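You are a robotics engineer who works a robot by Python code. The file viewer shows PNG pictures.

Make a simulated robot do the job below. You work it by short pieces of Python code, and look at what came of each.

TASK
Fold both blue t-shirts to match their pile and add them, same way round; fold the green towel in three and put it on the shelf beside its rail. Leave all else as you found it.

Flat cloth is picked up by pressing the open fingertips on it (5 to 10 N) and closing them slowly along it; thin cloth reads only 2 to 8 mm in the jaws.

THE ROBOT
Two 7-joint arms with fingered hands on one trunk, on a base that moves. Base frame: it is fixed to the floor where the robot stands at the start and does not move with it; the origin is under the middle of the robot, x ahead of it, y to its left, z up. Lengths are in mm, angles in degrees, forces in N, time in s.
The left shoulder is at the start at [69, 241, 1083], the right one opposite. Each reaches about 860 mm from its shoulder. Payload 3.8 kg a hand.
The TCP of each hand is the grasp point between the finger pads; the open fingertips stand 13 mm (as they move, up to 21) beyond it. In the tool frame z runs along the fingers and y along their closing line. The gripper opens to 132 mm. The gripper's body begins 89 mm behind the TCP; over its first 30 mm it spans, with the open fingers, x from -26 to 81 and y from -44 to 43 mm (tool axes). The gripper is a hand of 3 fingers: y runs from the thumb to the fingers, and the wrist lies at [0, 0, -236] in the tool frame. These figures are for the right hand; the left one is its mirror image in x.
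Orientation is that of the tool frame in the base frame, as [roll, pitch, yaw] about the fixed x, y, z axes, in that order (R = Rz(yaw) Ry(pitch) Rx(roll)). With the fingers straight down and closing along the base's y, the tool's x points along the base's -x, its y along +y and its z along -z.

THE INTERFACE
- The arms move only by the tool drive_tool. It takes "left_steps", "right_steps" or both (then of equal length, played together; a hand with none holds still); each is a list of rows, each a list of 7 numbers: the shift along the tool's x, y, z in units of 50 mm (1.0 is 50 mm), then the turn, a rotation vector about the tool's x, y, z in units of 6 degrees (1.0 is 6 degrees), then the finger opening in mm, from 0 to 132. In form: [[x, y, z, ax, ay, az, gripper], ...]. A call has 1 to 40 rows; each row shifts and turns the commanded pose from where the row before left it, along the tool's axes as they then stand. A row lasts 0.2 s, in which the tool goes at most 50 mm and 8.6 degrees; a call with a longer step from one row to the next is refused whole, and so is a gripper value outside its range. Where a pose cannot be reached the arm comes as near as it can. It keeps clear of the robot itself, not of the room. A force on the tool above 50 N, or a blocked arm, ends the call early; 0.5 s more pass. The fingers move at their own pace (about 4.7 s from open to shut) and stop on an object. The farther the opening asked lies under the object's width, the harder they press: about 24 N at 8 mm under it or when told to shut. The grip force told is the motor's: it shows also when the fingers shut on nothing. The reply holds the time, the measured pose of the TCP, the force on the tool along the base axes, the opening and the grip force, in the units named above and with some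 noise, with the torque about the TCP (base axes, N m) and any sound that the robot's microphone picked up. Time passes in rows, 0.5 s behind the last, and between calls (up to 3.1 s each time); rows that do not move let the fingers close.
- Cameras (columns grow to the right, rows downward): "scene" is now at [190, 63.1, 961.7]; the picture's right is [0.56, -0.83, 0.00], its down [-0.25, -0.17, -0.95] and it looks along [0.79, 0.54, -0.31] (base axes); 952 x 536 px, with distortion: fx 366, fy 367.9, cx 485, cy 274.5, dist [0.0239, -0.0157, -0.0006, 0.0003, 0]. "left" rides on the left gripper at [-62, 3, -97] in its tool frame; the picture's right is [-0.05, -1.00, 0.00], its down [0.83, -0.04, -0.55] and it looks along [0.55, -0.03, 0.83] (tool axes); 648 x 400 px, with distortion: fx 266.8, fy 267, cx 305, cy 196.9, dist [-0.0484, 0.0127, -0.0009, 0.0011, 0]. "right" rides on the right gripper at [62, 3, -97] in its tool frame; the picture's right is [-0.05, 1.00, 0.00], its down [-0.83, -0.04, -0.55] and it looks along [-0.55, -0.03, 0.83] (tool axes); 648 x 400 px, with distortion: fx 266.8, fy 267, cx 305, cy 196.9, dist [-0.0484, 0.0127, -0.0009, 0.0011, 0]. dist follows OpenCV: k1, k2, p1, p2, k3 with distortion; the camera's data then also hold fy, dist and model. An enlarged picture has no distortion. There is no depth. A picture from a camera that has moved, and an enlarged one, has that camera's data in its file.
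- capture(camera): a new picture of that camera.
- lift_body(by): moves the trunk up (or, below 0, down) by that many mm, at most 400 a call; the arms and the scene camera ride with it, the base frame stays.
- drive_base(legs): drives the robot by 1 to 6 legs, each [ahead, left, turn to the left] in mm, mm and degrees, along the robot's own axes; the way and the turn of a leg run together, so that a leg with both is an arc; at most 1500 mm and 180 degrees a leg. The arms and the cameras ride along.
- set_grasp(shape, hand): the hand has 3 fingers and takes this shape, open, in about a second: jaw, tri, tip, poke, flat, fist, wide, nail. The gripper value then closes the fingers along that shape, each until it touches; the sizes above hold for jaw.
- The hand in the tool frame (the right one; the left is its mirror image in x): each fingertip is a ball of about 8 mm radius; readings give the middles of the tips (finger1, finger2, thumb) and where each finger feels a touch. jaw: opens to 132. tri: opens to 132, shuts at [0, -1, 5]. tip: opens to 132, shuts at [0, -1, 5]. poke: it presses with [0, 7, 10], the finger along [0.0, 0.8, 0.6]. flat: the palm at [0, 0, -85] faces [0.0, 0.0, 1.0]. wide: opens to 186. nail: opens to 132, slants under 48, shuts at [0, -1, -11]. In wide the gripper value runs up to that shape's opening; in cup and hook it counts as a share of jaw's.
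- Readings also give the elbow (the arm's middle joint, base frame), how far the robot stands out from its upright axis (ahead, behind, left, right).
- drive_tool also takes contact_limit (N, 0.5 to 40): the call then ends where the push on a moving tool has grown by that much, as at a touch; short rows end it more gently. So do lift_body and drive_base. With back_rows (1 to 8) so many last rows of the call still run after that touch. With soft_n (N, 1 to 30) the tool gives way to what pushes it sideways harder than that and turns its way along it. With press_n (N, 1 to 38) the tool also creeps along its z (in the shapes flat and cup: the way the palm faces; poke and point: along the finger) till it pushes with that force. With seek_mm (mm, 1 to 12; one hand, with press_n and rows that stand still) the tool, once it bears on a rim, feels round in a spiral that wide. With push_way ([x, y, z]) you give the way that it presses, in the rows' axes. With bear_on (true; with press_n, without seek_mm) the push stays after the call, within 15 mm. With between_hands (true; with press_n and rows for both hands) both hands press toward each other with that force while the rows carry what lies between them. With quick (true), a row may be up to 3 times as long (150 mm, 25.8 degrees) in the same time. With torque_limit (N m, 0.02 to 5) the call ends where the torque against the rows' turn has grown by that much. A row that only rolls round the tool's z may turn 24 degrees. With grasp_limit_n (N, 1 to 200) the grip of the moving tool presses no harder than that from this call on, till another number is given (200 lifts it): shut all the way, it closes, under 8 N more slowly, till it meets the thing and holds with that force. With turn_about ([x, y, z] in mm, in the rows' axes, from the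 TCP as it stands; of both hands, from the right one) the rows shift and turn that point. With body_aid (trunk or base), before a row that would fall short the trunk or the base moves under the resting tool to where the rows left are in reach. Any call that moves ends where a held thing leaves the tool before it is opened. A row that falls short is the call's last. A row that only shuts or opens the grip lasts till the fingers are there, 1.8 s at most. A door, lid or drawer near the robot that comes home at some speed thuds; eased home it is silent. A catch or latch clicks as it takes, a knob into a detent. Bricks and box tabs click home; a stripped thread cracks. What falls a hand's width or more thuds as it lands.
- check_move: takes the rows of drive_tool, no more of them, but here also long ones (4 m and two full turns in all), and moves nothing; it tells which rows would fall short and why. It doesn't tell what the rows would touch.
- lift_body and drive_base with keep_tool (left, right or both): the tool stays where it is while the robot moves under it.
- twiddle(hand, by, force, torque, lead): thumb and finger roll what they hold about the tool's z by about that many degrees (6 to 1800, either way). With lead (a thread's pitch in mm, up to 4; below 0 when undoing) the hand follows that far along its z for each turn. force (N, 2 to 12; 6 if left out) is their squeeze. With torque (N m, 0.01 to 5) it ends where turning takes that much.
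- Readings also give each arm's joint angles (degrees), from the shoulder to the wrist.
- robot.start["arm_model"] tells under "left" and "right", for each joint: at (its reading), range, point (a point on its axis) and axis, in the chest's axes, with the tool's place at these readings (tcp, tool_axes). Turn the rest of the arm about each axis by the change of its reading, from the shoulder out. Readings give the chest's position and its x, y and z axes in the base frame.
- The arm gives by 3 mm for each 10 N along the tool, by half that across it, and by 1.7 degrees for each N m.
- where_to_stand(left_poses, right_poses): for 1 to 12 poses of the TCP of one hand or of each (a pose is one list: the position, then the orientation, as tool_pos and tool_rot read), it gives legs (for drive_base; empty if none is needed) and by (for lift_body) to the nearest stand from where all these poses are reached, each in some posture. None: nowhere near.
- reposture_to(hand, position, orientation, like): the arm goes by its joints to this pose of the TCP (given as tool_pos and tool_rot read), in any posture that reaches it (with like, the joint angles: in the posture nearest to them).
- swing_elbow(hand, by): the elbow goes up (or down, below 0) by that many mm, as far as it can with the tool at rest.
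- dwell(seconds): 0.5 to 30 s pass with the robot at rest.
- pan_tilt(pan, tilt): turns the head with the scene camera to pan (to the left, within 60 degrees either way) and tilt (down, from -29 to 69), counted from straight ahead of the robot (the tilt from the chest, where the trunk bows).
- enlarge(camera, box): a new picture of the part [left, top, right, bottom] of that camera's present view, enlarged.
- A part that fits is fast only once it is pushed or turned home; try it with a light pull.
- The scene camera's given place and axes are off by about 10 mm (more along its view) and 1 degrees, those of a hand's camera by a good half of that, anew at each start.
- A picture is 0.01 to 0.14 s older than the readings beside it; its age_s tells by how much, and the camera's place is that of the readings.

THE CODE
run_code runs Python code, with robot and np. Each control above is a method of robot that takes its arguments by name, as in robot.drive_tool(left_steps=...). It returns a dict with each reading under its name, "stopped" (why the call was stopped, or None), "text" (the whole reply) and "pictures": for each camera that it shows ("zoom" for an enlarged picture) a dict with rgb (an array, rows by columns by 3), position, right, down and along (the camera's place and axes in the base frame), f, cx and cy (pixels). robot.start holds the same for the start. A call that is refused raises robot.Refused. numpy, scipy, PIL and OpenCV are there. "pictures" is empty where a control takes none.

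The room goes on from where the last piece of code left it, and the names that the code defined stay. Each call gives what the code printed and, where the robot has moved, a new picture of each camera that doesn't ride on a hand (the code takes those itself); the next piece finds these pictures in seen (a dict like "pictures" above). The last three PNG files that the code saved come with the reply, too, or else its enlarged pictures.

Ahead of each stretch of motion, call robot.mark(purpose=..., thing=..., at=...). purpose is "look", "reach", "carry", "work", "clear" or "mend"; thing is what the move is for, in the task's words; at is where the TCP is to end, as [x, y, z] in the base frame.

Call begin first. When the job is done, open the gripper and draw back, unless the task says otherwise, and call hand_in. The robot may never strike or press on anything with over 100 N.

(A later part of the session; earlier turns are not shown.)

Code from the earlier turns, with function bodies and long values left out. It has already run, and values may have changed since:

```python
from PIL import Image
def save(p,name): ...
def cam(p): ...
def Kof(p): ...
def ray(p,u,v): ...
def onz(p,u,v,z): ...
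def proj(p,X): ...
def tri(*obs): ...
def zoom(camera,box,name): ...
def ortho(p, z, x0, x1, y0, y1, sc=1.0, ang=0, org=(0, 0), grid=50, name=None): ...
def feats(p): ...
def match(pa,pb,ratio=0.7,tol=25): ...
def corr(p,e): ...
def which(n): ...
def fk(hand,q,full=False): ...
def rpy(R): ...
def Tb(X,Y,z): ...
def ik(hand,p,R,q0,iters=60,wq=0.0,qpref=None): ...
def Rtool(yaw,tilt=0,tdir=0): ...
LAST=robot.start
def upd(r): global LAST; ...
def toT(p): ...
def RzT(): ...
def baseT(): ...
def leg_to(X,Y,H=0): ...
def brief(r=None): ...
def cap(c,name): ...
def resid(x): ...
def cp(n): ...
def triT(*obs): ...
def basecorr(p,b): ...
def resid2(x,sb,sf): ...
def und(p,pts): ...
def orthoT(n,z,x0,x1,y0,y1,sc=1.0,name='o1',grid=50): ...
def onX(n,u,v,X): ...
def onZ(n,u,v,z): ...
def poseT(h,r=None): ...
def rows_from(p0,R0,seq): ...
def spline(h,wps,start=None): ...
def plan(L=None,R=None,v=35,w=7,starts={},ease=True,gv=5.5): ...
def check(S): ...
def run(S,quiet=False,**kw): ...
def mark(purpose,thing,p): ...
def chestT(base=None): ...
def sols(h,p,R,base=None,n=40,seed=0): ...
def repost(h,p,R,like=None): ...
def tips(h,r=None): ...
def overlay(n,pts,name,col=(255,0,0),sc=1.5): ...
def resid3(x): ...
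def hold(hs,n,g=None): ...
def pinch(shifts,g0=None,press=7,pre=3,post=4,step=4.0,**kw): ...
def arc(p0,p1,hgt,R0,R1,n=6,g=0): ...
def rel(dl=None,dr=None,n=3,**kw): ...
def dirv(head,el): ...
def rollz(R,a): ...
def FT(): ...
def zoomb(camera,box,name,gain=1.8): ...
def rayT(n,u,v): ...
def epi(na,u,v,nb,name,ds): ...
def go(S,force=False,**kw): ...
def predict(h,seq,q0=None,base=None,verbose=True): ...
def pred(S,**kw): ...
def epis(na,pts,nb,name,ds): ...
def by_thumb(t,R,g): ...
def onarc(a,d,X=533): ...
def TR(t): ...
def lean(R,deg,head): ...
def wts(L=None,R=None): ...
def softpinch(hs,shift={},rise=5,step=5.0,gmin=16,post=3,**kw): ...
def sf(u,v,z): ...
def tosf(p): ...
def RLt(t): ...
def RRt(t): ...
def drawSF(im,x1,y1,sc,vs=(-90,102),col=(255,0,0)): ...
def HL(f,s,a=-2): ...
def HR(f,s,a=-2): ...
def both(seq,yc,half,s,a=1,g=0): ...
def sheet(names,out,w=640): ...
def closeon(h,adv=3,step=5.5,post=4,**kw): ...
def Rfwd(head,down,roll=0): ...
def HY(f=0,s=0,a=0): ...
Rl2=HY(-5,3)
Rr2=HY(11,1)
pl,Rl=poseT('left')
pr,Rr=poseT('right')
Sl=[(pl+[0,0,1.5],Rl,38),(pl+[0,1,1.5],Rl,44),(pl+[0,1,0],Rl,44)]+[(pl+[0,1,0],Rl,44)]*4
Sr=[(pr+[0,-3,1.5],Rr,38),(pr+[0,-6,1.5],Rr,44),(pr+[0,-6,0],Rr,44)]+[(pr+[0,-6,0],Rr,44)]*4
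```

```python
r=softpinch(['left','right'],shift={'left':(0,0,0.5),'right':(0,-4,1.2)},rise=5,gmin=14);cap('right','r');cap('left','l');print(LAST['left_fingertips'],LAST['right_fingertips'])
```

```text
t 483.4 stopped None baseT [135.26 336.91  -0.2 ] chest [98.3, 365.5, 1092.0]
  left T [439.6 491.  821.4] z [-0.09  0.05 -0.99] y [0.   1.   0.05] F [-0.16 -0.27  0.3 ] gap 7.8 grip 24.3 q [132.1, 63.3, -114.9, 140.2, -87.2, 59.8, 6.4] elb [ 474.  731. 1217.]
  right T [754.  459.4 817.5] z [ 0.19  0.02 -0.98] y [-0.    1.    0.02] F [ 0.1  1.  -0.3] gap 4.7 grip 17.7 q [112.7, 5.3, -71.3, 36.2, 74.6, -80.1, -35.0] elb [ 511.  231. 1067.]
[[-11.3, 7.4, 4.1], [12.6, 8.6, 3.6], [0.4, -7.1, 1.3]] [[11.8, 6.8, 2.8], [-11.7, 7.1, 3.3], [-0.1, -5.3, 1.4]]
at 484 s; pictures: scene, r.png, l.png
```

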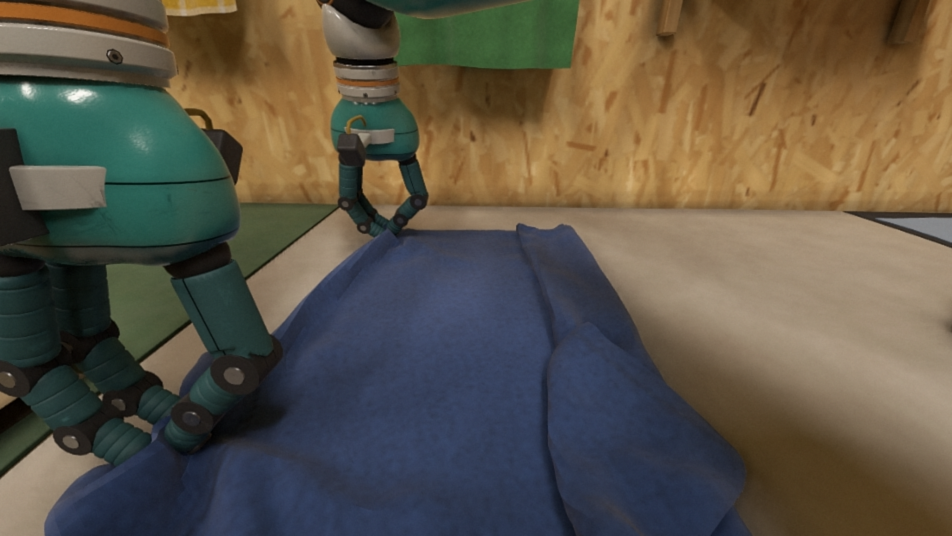

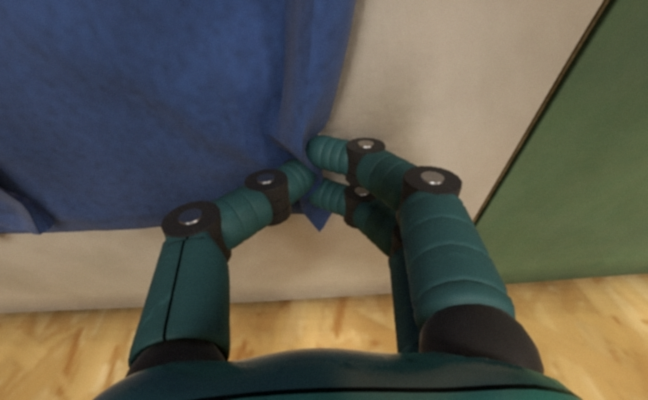

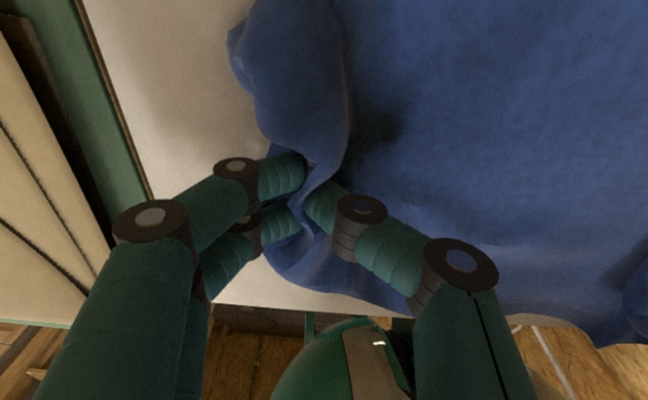

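```python
Lw=[((440,493,838),HY(-5,5),0)];Rw=[((754,459,833),HY(11,3),0)]
r=go(plan(L=Lw,R=Rw,v=9,ease=False),contact_limit=6,quiet=True);print(r['stopped'],r['left_force'],r['right_force'])
if not r['stopped']:
    Lw=[((440,484,860),HY(-6,9),0),((440,450,878),HY(-5,16),0),((440,408,868),HY(-4,24),0),((440,380,836),HY(-2,29),0)]
    Rw=[((754,450,850),HY(12,7),0),((754,424,864),HY(13,14),0),((754,390,854),HY(13,22),0),((754,367,828),HY(12,28),0)]
    S=plan(L=Lw,R=Rw,v=18,w=5);P=pred(S)
    r=go(S);cap('right','r');cap('left','l');cap('scene','s')
    a=orthoT('r',806,300,860,190,500,1.3,None);b=orthoT('s',806,300,860,190,500,1.3,None);c=orthoT('l',806,300,860,190,500,1.3,None)
    Image.fromarray(np.clip(np.concatenate([drawSF(x,860,500,1.3,(-92,101)) for x in (a,b,c)],1)*1.5,0,255).astype(np.uint8)).save('o1.png')
```

```text
None [0.1, -0.4, 0.3] [-0.1, 0.6, -0.1]
left max err 0.3 lowest elbow [ 506.  496. 1224.] end elbow [ 506.  496. 1224.] end q [ 140.   21. -109.  113.  -65.   78.   16.]
right max err 0.3 lowest elbow [ 519.   26. 1018.] end elbow [ 519.   26. 1018.] end q [ 94.  38. -59.  77.  81. -65. -39.]
t 487.4 stopped None baseT [135.26 336.91  -0.2 ] chest [98.0, 365.4, 1092.7]
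  left T [439.6 379.4 836.5] z [-0.03  0.48 -0.88] y [0.02 0.88 0.48] F [0.  0.  0.2] gap 7.0 grip 24.3 q [139.0, 21.6, -108.2, 113.4, -65.7, 78.3, 15.6] elb [ 507.  497. 1223.]
  right T [753.3 366.9 828.9] z [ 0.18  0.47 -0.86] y [-0.1   0.88  0.46] F [0.04 0.71 0.1 ] gap 1.6 grip 24.1 q [93.4, 37.9, -58.7, 76.7, 81.3, -64.8, -38.7] elb [ 519.   26. 1018.]
at 488 s; pictures: scene, l.png, s.png, o1.png
```

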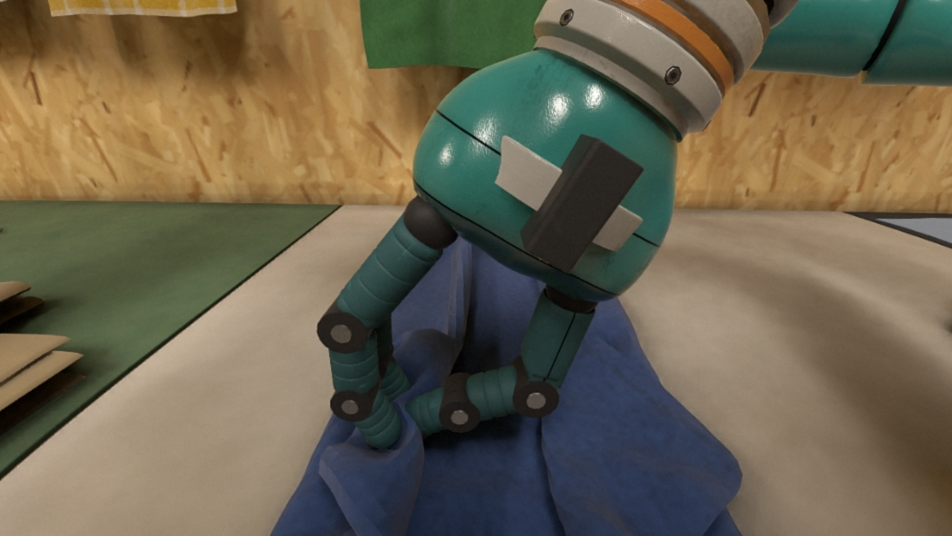

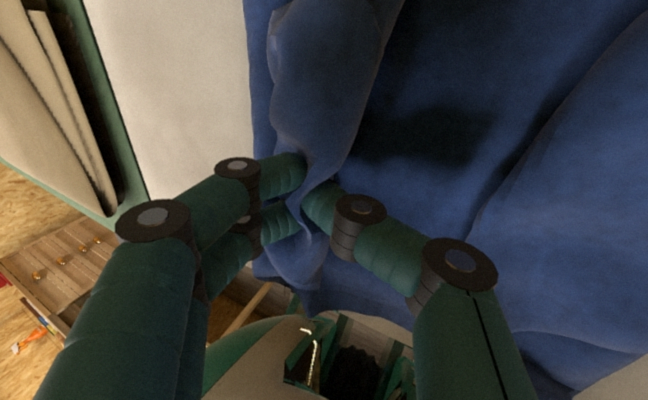

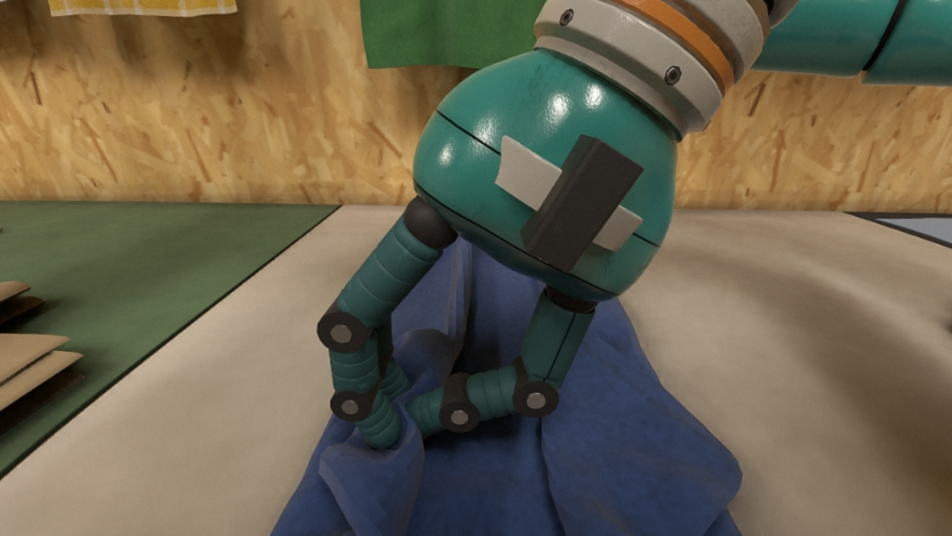

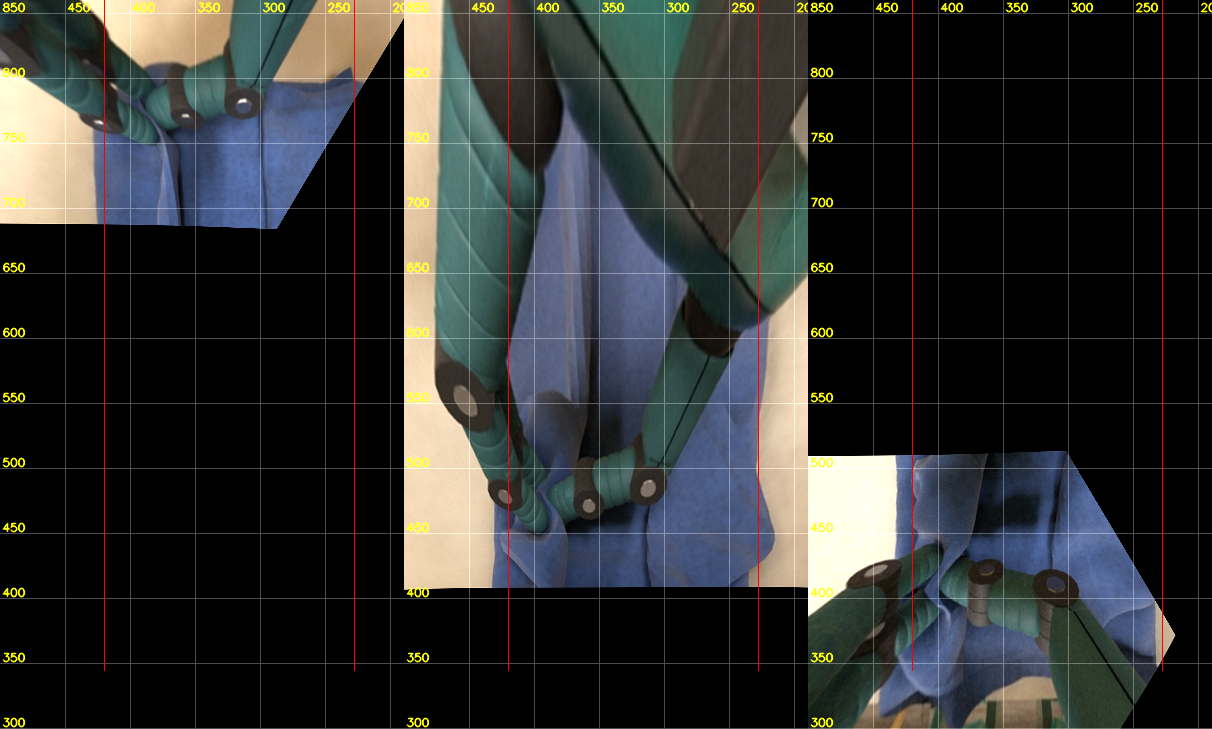

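```python
Lw=[((440,370,833),HY(-2,32),0),((440,369,831),HY(-2,32),12),((440,364,835),HY(-2,26),36),((440,350,860),HY(-1,16),44),((455,365,915),HY(0,4),44)]
Rw=[((754,351,826),HY(12,30),0),((754,350,825),HY(12,30),12),((754,346,831),HY(12,22),36),((750,336,856),HY(12,14),44),((728,320,920),HY(14,4),44)]
S=plan(L=Lw,R=Rw,v=[12,12,20,24,26],w=6,gv=6);P=pred(S)
mark('clear','left side of the second blue t-shirt',Lw[-1][0])
r=go(S);cap('right','r');cap('left','l');cap('scene','s')
a=orthoT('r',808,300,860,190,500,1.3,None);b=orthoT('s',808,300,860,190,500,1.3,None);c=orthoT('l',808,300,860,190,500,1.3,None)
Image.fromarray(np.clip(np.concatenate([drawSF(x,860,500,1.3,(-92,101)) for x in (a,b,c)],1)*1.5,0,255).astype(np.uint8)).save('o1.png')
```

```text
left max err 0.2 lowest elbow [ 504.  475. 1213.] end elbow [ 488.  619. 1273.] end q [143.  45. -99. 127. -68.  68.  12.]
right max err 0.3 lowest elbow [ 513.    9. 1012.] end elbow [ 533.   42. 1106.] end q [109.  40. -65.  84.  78. -89. -23.]
t 490.6 stopped None baseT [135.16 336.93  -0.2 ] chest [97.5, 365.5, 1093.2]
  left T [455.5 365.3 914.8] z [ 0.    0.07 -1.  ] y [0.   1.   0.07] F [0.14 0.18 0.3 ] gap 42.1 grip 0.1 q [143.0, 44.8, -99.0, 126.6, -68.5, 67.9, 12.1] elb [ 488.  619. 1273.]
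  right T [728.2 321.1 920.2] z [ 0.24  0.07 -0.97] y [-0.01  1.    0.07] F [ 0.37  0.84 -0.1 ] gap 42.6 grip 0.0 q [109.6, 39.8, -65.1, 83.7, 78.1, -89.2, -23.3] elb [ 532.   44. 1107.]
at 491 s; pictures: scene, l.png, s.png, o1.png
```

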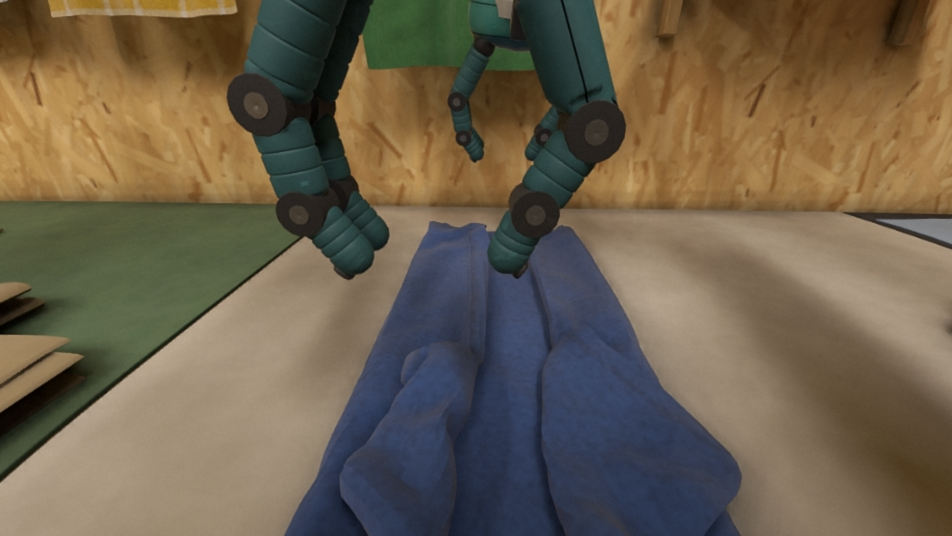

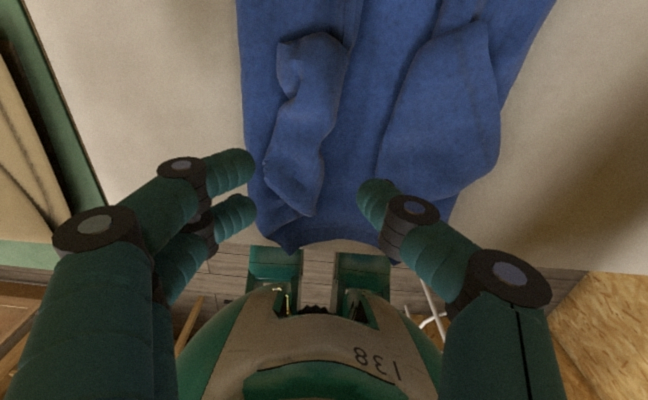

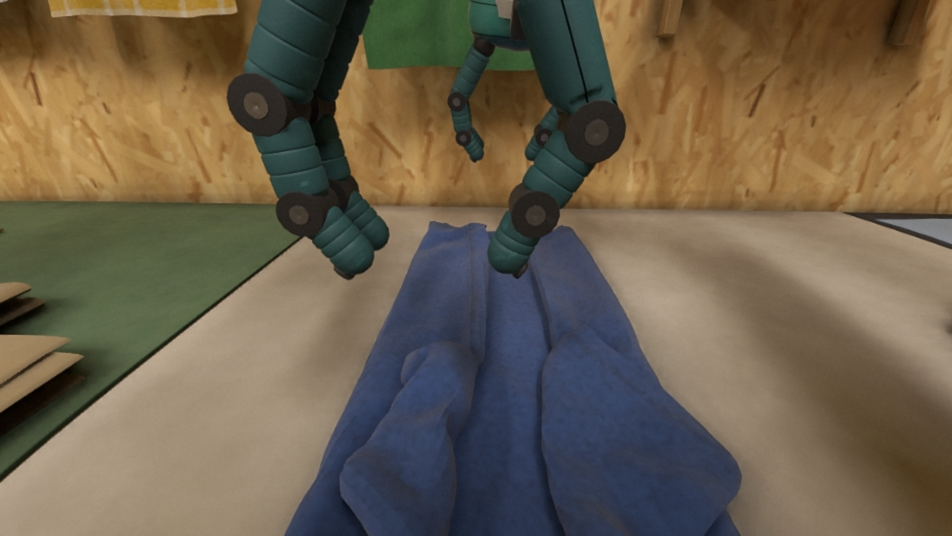

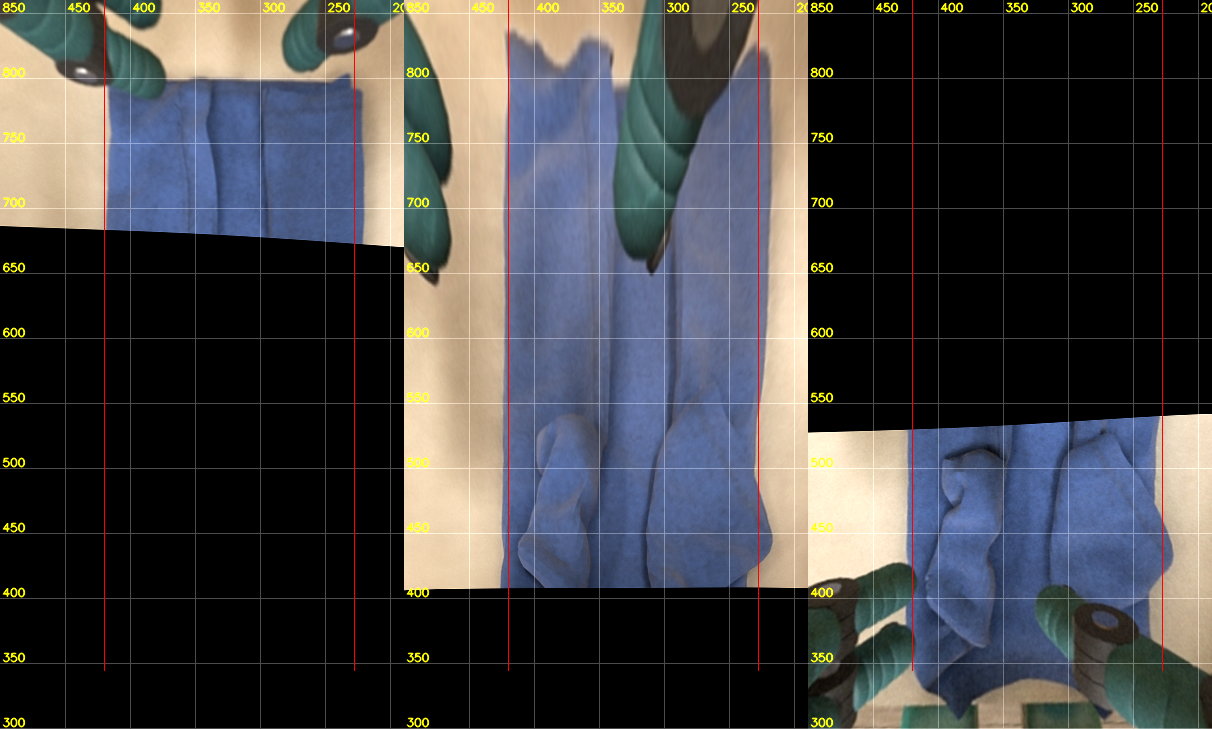

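```python
Lw=[((620,410,925),lean(Rtool(45,6,-90),6,0),48),((772,390,875),HL(4,10,0),50),((779,389,819),HL(0,10,0),50)]
Rw=[((745,270,915),lean(Rtool(45,7,90),10,0),48),((775,249,872),HR(4,10,0),50),((780,249,819),HR(0,10,0),50)]
S=plan(L=Lw,R=Rw,v=[32,30,20],w=7.5);P=pred(S)
mark('reach','hem corners of the second blue t-shirt',Rw[-1][0])
r=go(S);cap('right','r');cap('left','l');print(tips('left'),tips('right'))
```

```text
left max err 0.2 lowest elbow [ 537.  598. 1104.] end elbow [ 537.  598. 1104.] end q [ 113.   34.  -90.   51.  -70.   72. -142.]
right max err 0.3 lowest elbow [ 528.   46. 1046.] end elbow [ 528.   46. 1046.] end q [ 99.  36. -60.  55.  84. -86.  38.]
t 494.6 stopped None baseT [135.16 336.93  -0.2 ] chest [97.7, 365.5, 1092.7]
  left T [778.6 389.2 818.3] z [-0.   -0.17 -0.99] y [ 1.  0. -0.] F [-0.18 -0.37  0.6 ] gap 48.1 grip 0.1 q [112.5, 33.8, -89.0, 51.1, -71.6, 73.2, -141.3] elb [ 538.  598. 1101.]
  right T [779.4 249.3 818.5] z [-0.    0.18 -0.98] y [ 1.   -0.   -0.01] F [-0.2   0.55  0.2 ] gap 48.6 grip 0.1 q [98.7, 35.7, -58.1, 54.9, 83.0, -87.0, 38.2] elb [ 528.   46. 1043.]
[[812.19 376.81 815.68]
 [810.44 400.35 809.24]
 [743.77 388.16 814.53]] [[811.36 261.79 815.42]
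 [811.78 238.31 810.38]
 [744.83 249.94 814.82]]
at 495 s; pictures: scene, r.png, l.png
```

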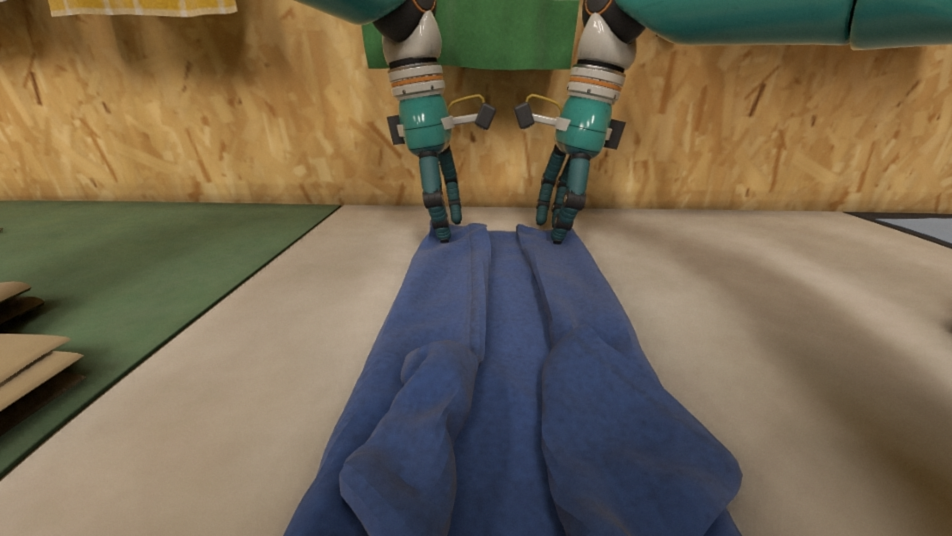

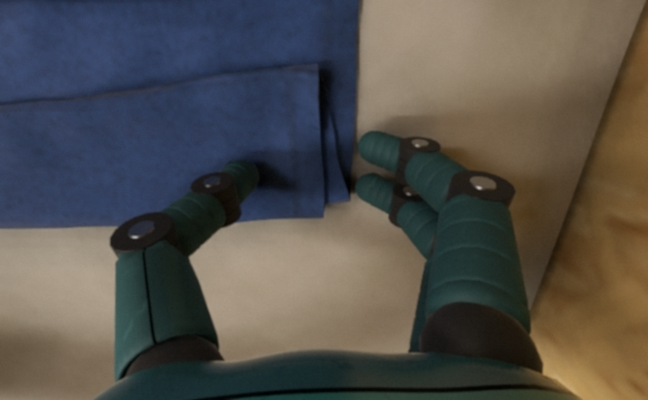

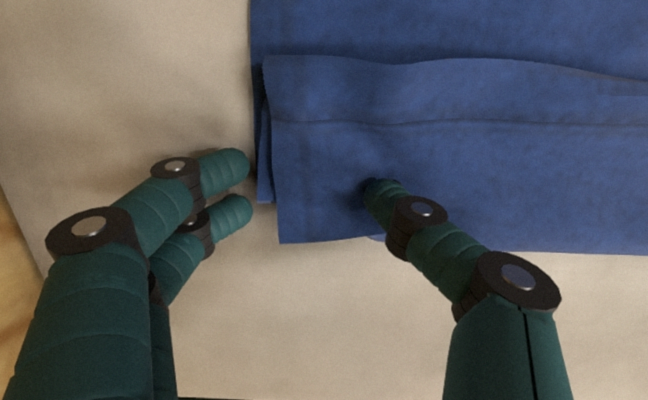

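```python
pl,Rl=poseT('left');pr,Rr=poseT('right')
mark('work','fold the second blue t-shirt in half',(350,249,845))
r=run({'left':[(pl+[0,0,-1.5],Rl,50)]*5,'right':[(pr+[0,0,-1.5],Rr,50)]*5},press_n=2.2,quiet=True);print(tips('left'),tips('right'),r['left_force'],r['right_force'])
r=softpinch(['left','right'],shift={'left':(-10,0,0.5),'right':(-10,0,0.5)},rise=5,gmin=15);cap('right','r');cap('left','l');print(LAST['left_fingertips'],LAST['right_fingertips'])
```

```text
[[811.96 376.65 811.78]
 [810.21 400.19 805.34]
 [745.34 388.3  810.57]] [[811.57 261.74 810.88]
 [811.88 238.03 806.  ]
 [745.03 249.91 810.16]] [0.6, -0.2, 2.7] [0.7, -0.5, 3.5]
t 498.9 stopped None baseT [135.26 336.91  -0.2 ] chest [97.7, 365.5, 1092.7]
  left T [771.1 388.6 818.3] z [-0.   -0.17 -0.99] y [ 1.  0. -0.] F [ 0.41 -0.49 -0.1 ] gap 6.0 grip 23.8 q [112.5, 35.2, -89.1, 54.7, -72.1, 72.5, -139.3] elb [ 536.  606. 1103.]
  right T [772.7 249.5 818.2] z [-0.    0.18 -0.98] y [ 1. -0. -0.] F [0.12 0.59 0.7 ] gap 0.0 grip 24.3 q [97.8, 36.8, -57.7, 58.0, 82.7, -87.1, 40.0] elb [ 526.   40. 1040.]
[[-12.0, 8.7, 3.8], [11.5, 5.8, 2.9], [0.3, -5.5, 0.2]] [[12.8, 5.7, 5.8], [-11.1, 6.3, 6.0], [0.0, -6.4, 4.5]]
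at 500 s; pictures: scene, r.png, l.png
```

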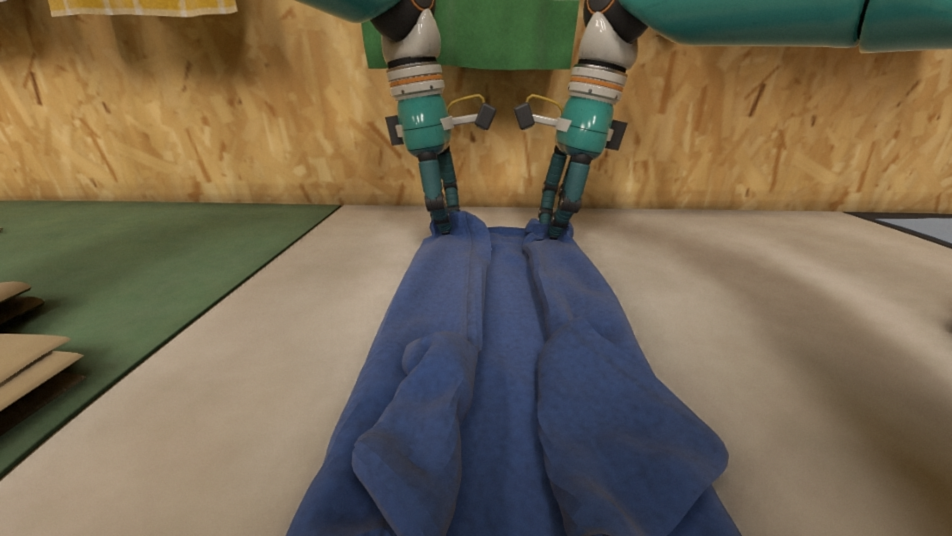

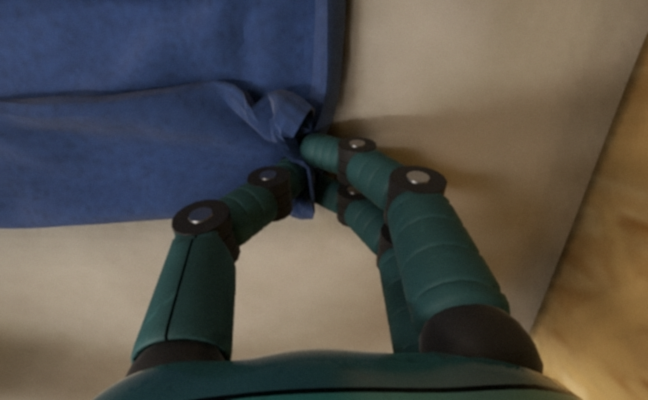

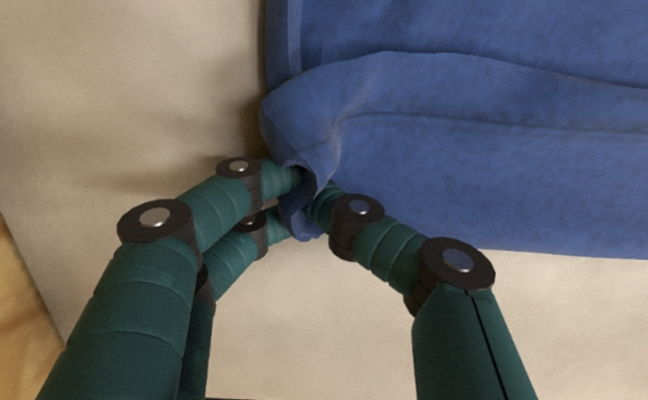

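```python
zoomb('right',[230,70,400,240],'zr',2.6);zoomb('scene',[500,190,600,260],'zs',2.4);None
```

```text
at 500 s; pictures: zr.png, zs.png
```

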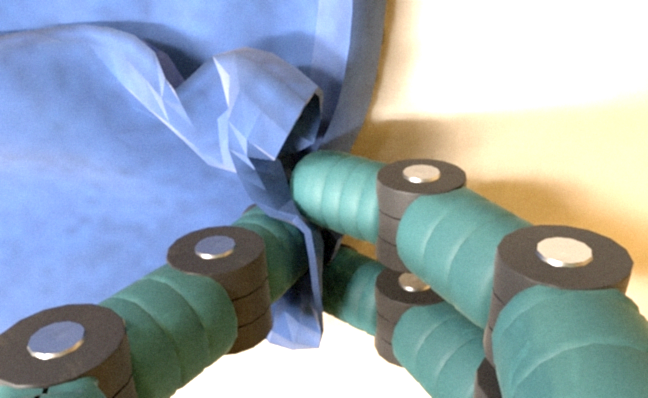

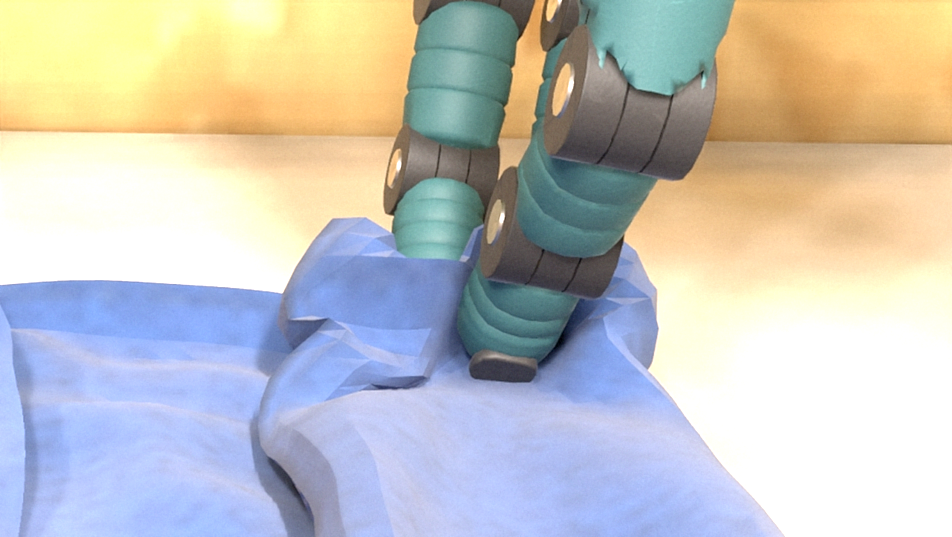

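```python
Lw,Rw=both([(775,830,3)],319,69.5,10,a=0)
r=go(plan(L=Lw,R=Rw,v=9,ease=False),contact_limit=6,quiet=True);print(r['stopped'],r['left_force'],r['right_force'])
if not r['stopped']:
    Lw,Rw=both([(805,842,12),(798,885,16),(745,934,22)],319,70,13,a=0)
    S=plan(L=Lw,R=Rw,v=[15,20,22],w=5);P=pred(S);r=go(S)
```

```text
None [-0.1, -0.2, -0.4] [-0.2, 0.6, -0.3]
left max err 0.2 lowest elbow [ 534.  620. 1113.] end elbow [ 502.  694. 1189.] end q [ 124.   55.  -91.   94.  -90.   59. -114.]
right max err 0.2 lowest elbow [ 520.   13. 1044.] end elbow [ 500.  -48. 1076.] end q [ 97.  54. -53.  97.  74. -82.  59.]
t 503.0 stopped None baseT [135.26 336.91  -0.2 ] chest [98.1, 365.3, 1092.1]
  left T [745.3 389.1 933.6] z [ 0.36 -0.23 -0.9 ] y [ 0.93 -0.    0.37] F [ 0.41 -0.49  0.  ] gap 3.6 grip 24.2 q [124.2, 55.1, -91.2, 94.3, -89.4, 59.2, -114.0] elb [ 502.  695. 1189.]
  right T [744.9 247.9 932.8] z [ 0.37  0.23 -0.9 ] y [0.93 0.01 0.38] F [ 0.55  0.71 -0.3 ] gap 0.0 grip 23.8 q [97.4, 54.3, -52.9, 96.9, 73.8, -81.8, 59.1] elb [ 499.  -50. 1075.]
at 503 s; pictures: scene
```

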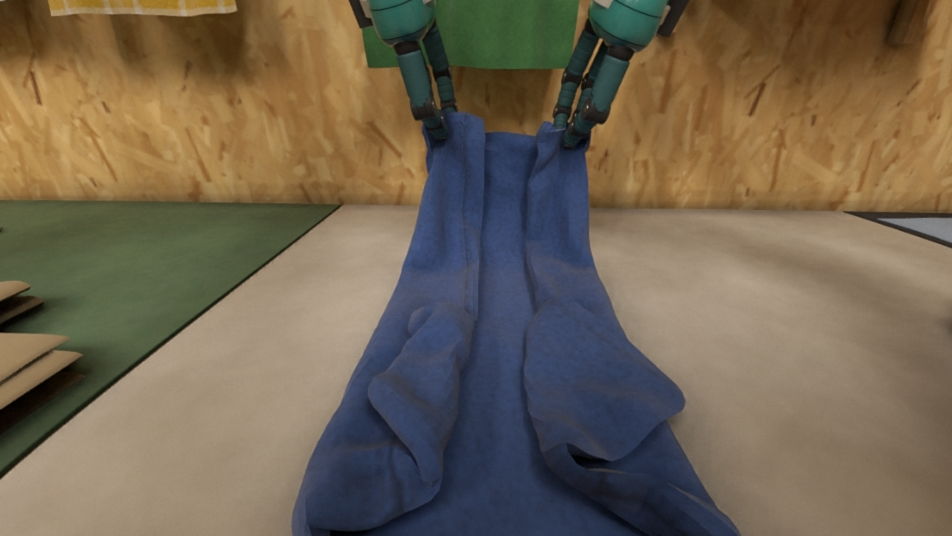

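```python
r=upd(robot.drive_base(legs=[leg_to(-85,335,0)]));brief(r)
cap('scene','s');b_=orthoT('s',803,330,760,180,480,1.8,None,grid=20);Image.fromarray(np.clip(drawSF(b_,760,480,1.8,(-92,101))*1.4,0,255).astype(np.uint8)).save('o1.png')
```

```text
t 507.3 stopped None baseT [-89.17 339.42   0.5 ] chest [-120.2, 318.7, 1092.0]
  left T [521.7 390.3 933.9] z [ 0.36 -0.23 -0.9 ] y [0.93 0.   0.37] F [ 0.55 -0.82  0.1 ] gap 3.6 grip 24.0 q [124.2, 55.1, -91.2, 94.2, -89.3, 59.2, -114.1] elb [ 278.  694. 1188.]
  right T [522.6 249.3 933.5] z [ 0.36  0.23 -0.9 ] y [0.93 0.01 0.38] F [-0.06  1.24 -0.1 ] gap 0.0 grip 23.9 q [97.5, 54.2, -52.9, 96.7, 74.0, -81.9, 59.0] elb [ 280.  -49. 1076.]
at 507 s; pictures: scene, s.png, o1.png
```

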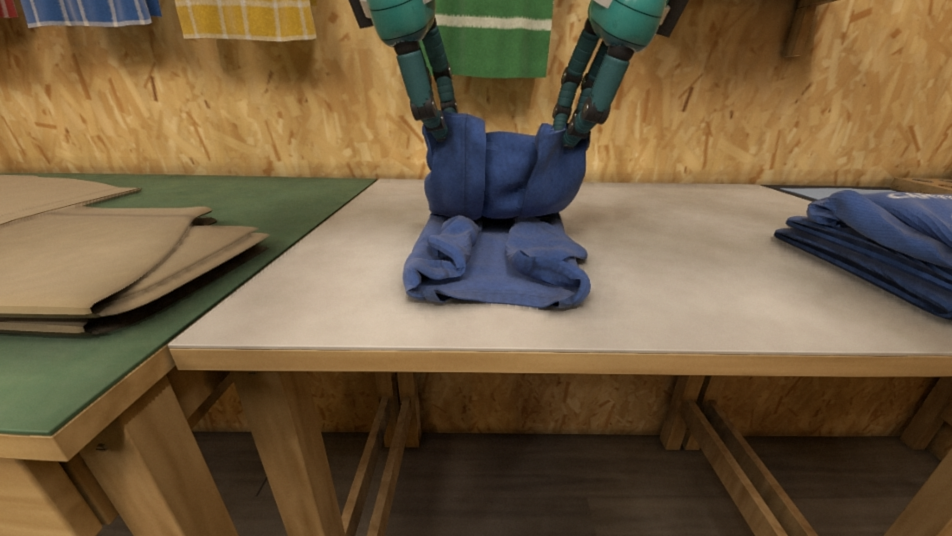

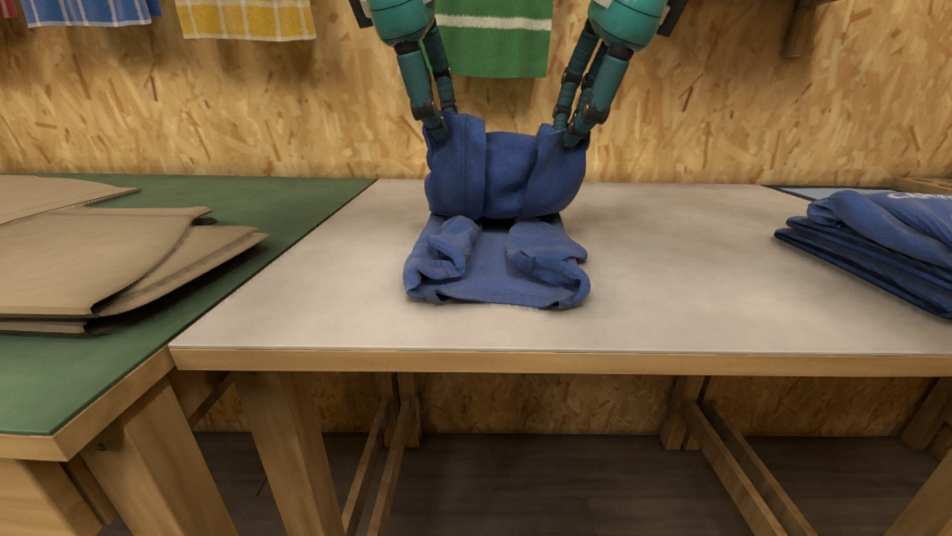

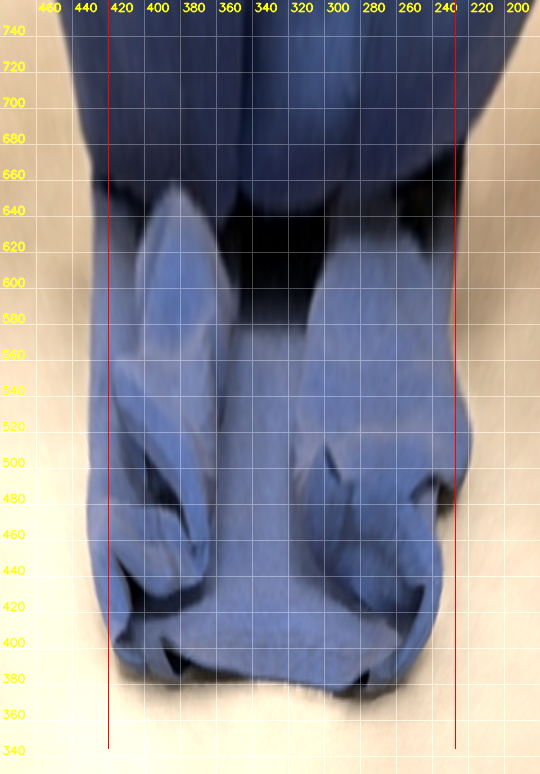

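```python
zoomb('scene',[390,200,610,325],'zs',1.8)
Lw,Rw=both([(445,898,36),(380,846,49)],322,70,15,a=-1)
S=plan(L=Lw,R=Rw,v=[22,18],w=5);P=pred(S)
r=go(S);cap('left','l');cap('right','r');None
```

```text
left max err 0.0 lowest elbow [ 275.  725. 1111.] end elbow [ 275.  725. 1111.] end q [ 109.   57. -101.  140. -162.   76.  -62.]
right max err 0.0 lowest elbow [ 219. -105.  986.] end elbow [ 219. -105.  986.] end q [ 74.  59. -65. 143.  17. -84.  93.]
t 509.8 stopped None baseT [-89.58 339.4    0.5 ] chest [-120.0, 318.8, 1091.5]
  left T [380.5 392.1 845. ] z [ 0.72 -0.27 -0.63] y [ 0.66 -0.01  0.75] F [ 0.74 -0.35 -0.1 ] gap 3.4 grip 23.8 q [107.4, 56.9, -99.6, 140.1, -161.6, 76.7, -62.7] elb [ 274.  727. 1105.]
  right T [378.3 252.1 845.9] z [ 0.73  0.25 -0.63] y [ 0.66 -0.01  0.76] F [ 0.49  1.43 -0.2 ] gap 0.0 grip 24.4 q [73.3, 59.0, -64.1, 143.1, 16.9, -84.5, 91.8] elb [ 218. -105.  981.]
at 510 s; pictures: scene, zs.png, l.png, r.png
```

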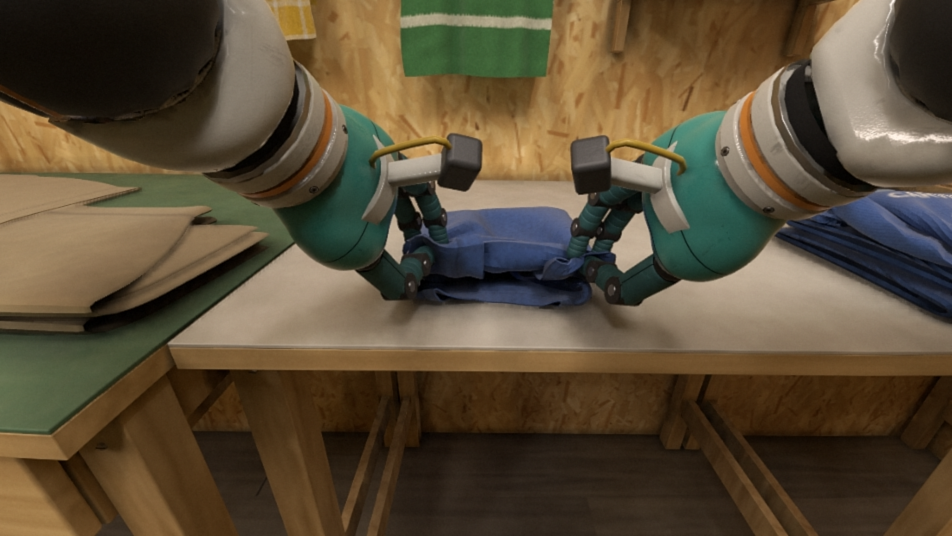

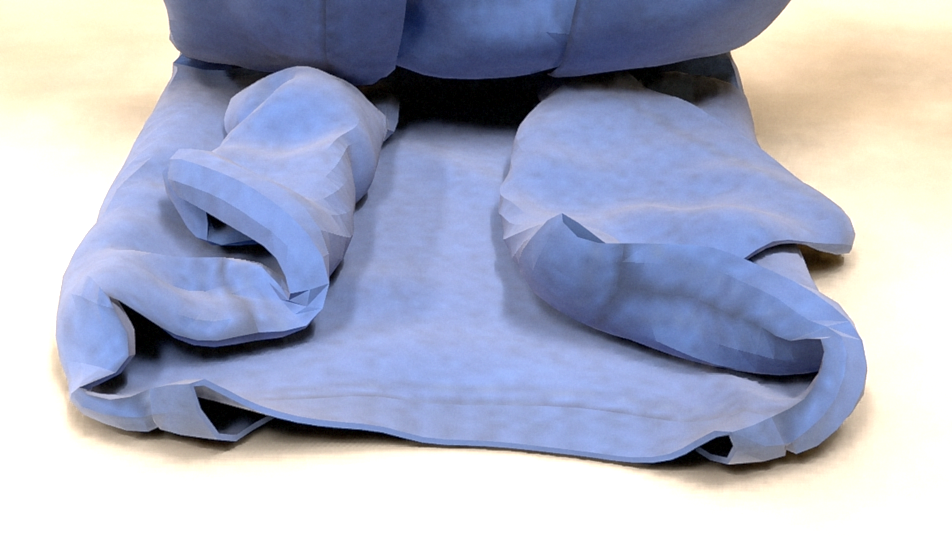

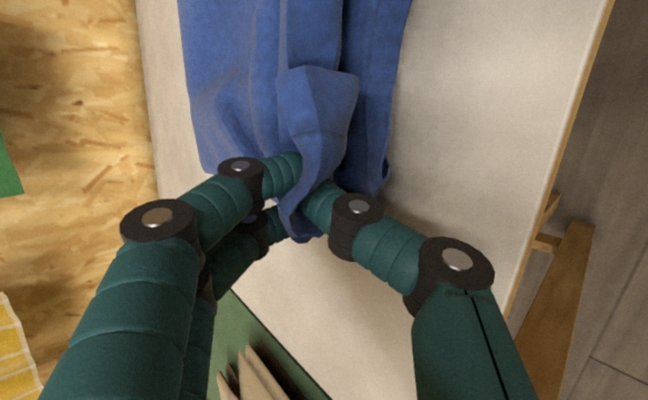

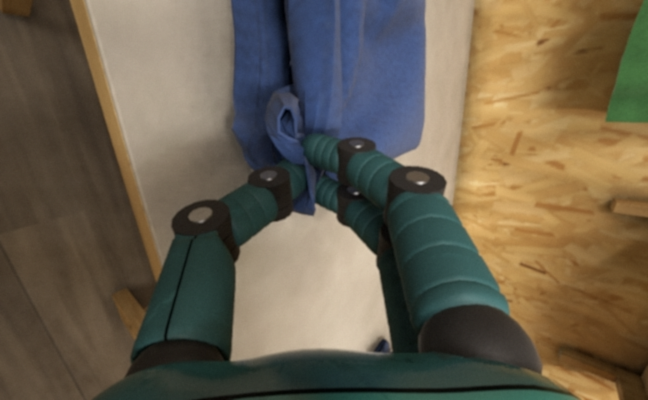

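```python
cap('scene','s')
for z in (812,820,828): print(z,onZ('r',423,148,z),onZ('r',424,60,z),onZ('l',202,168,z),onZ('l',180,30,z),onZ('s',558,208,z),onZ('s',500,208,z))
```

```text
812 [647.5 218.9 812. ] [629.4 322.9 812. ] [591.8 421.6 812. ] [631.2 278.  812. ] [671.5 225.1 812. ] [665.6 318.6 812. ]
820 [622.6 223.4 820. ] [605.7 320.3 820. ] [570.  416.7 820. ] [606.4 283.8 820. ] [642.  231.2 820. ] [636.4 320.  820. ]
828 [597.6 227.9 828. ] [582.  317.6 828. ] [548.1 411.8 828. ] [581.6 289.6 828. ] [612.5 237.4 828. ] [607.2 321.3 828. ]
at 510 s; pictures: s.png
```

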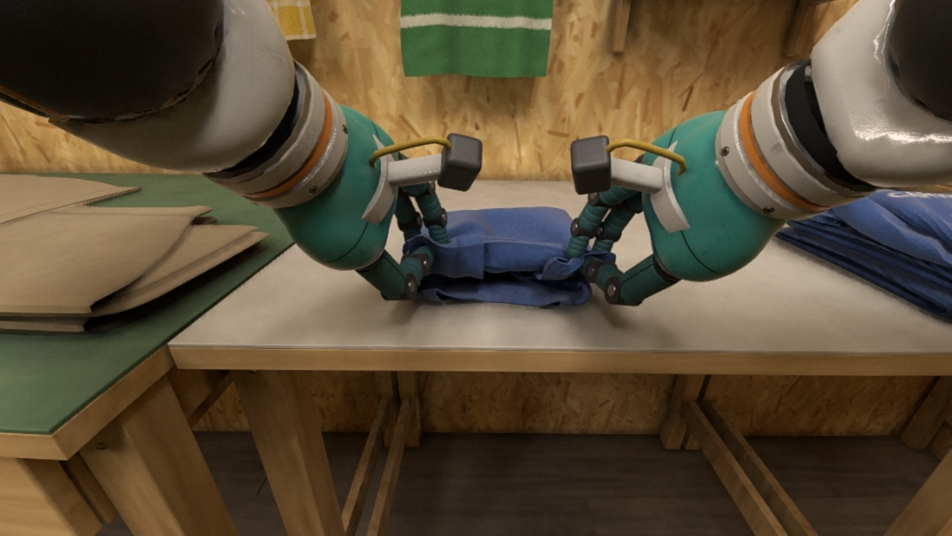

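```python
Lw,Rw=both([(380,843,47,28,70),(370,848,39,46,74),(364,892,26,52,80),(450,925,14,50,74),(515,915,6,46,68)],322,70,14,a=-1)
S=plan(L=Lw,R=Rw,v=30,w=6,gv=6);P=pred(S)
mark('reach','fold edge of the second blue t-shirt',(598,254,825))
r=go(S)
r=upd(robot.drive_base(legs=[leg_to(-10,330,0)]));brief(r)
cap('left','l');cap('right','r');cap('scene','s')
a=orthoT('r',818,340,700,190,470,1.8,None,grid=20);c=orthoT('l',818,340,700,190,470,1.8,None,grid=20)
Image.fromarray(np.clip(np.concatenate([a,c],1)*1.4,0,255).astype(np.uint8)).save('o1.png')
```

```text
left max err 0.1 lowest elbow [ 274.  726. 1104.] end elbow [ 292.  667. 1170.] end q [ 122.   49.  -90.   78.  -71.   69. -130.]
right max err 0.2 lowest elbow [ 217. -105.  981.] end elbow [ 293.  -17. 1071.] end q [ 99.  48. -52.  82.  85. -90.  54.]
t 514.3 stopped None baseT [-89.58 339.4    0.5 ] chest [-120.8, 318.5, 1093.8]
  left T [516.1 389.4 915.5] z [ 0.1  -0.24 -0.97] y [ 0.99 -0.02  0.1 ] F [ 0.69 -0.65  0.  ] gap 46.0 grip 0.0 q [120.5, 48.9, -88.2, 77.7, -71.7, 69.2, -130.1] elb [ 292.  667. 1168.]
  right T [514.2 253.8 915.2] z [ 0.1   0.24 -0.97] y [ 0.99 -0.02  0.1 ] F [0.14 0.18 0.3 ] gap 46.3 grip 0.1 q [98.6, 47.4, -51.5, 81.2, 84.5, -90.5, 53.8] elb [ 293.  -15. 1070.]
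t 515.7 stopped None baseT [ -6.29 329.03  -0.2 ] chest [-37.7, 325.5, 1093.9]
  left T [599.4 375.2 914.7] z [ 0.1  -0.24 -0.96] y [ 0.99 -0.03  0.11] F [ 0.39 -0.59  0.  ] gap 46.0 grip 0.1 q [120.6, 49.1, -88.3, 77.9, -71.9, 69.0, -129.9] elb [ 377.  654. 1168.]
  right T [595.9 239.3 914. ] z [ 0.1   0.24 -0.97] y [ 0.99 -0.03  0.1 ] F [0.2  0.98 0.  ] gap 46.3 grip 0.1 q [98.5, 47.4, -51.5, 81.4, 84.4, -90.4, 54.0] elb [ 372.  -28. 1070.]
at 516 s; pictures: scene, r.png, s.png, o1.png
```

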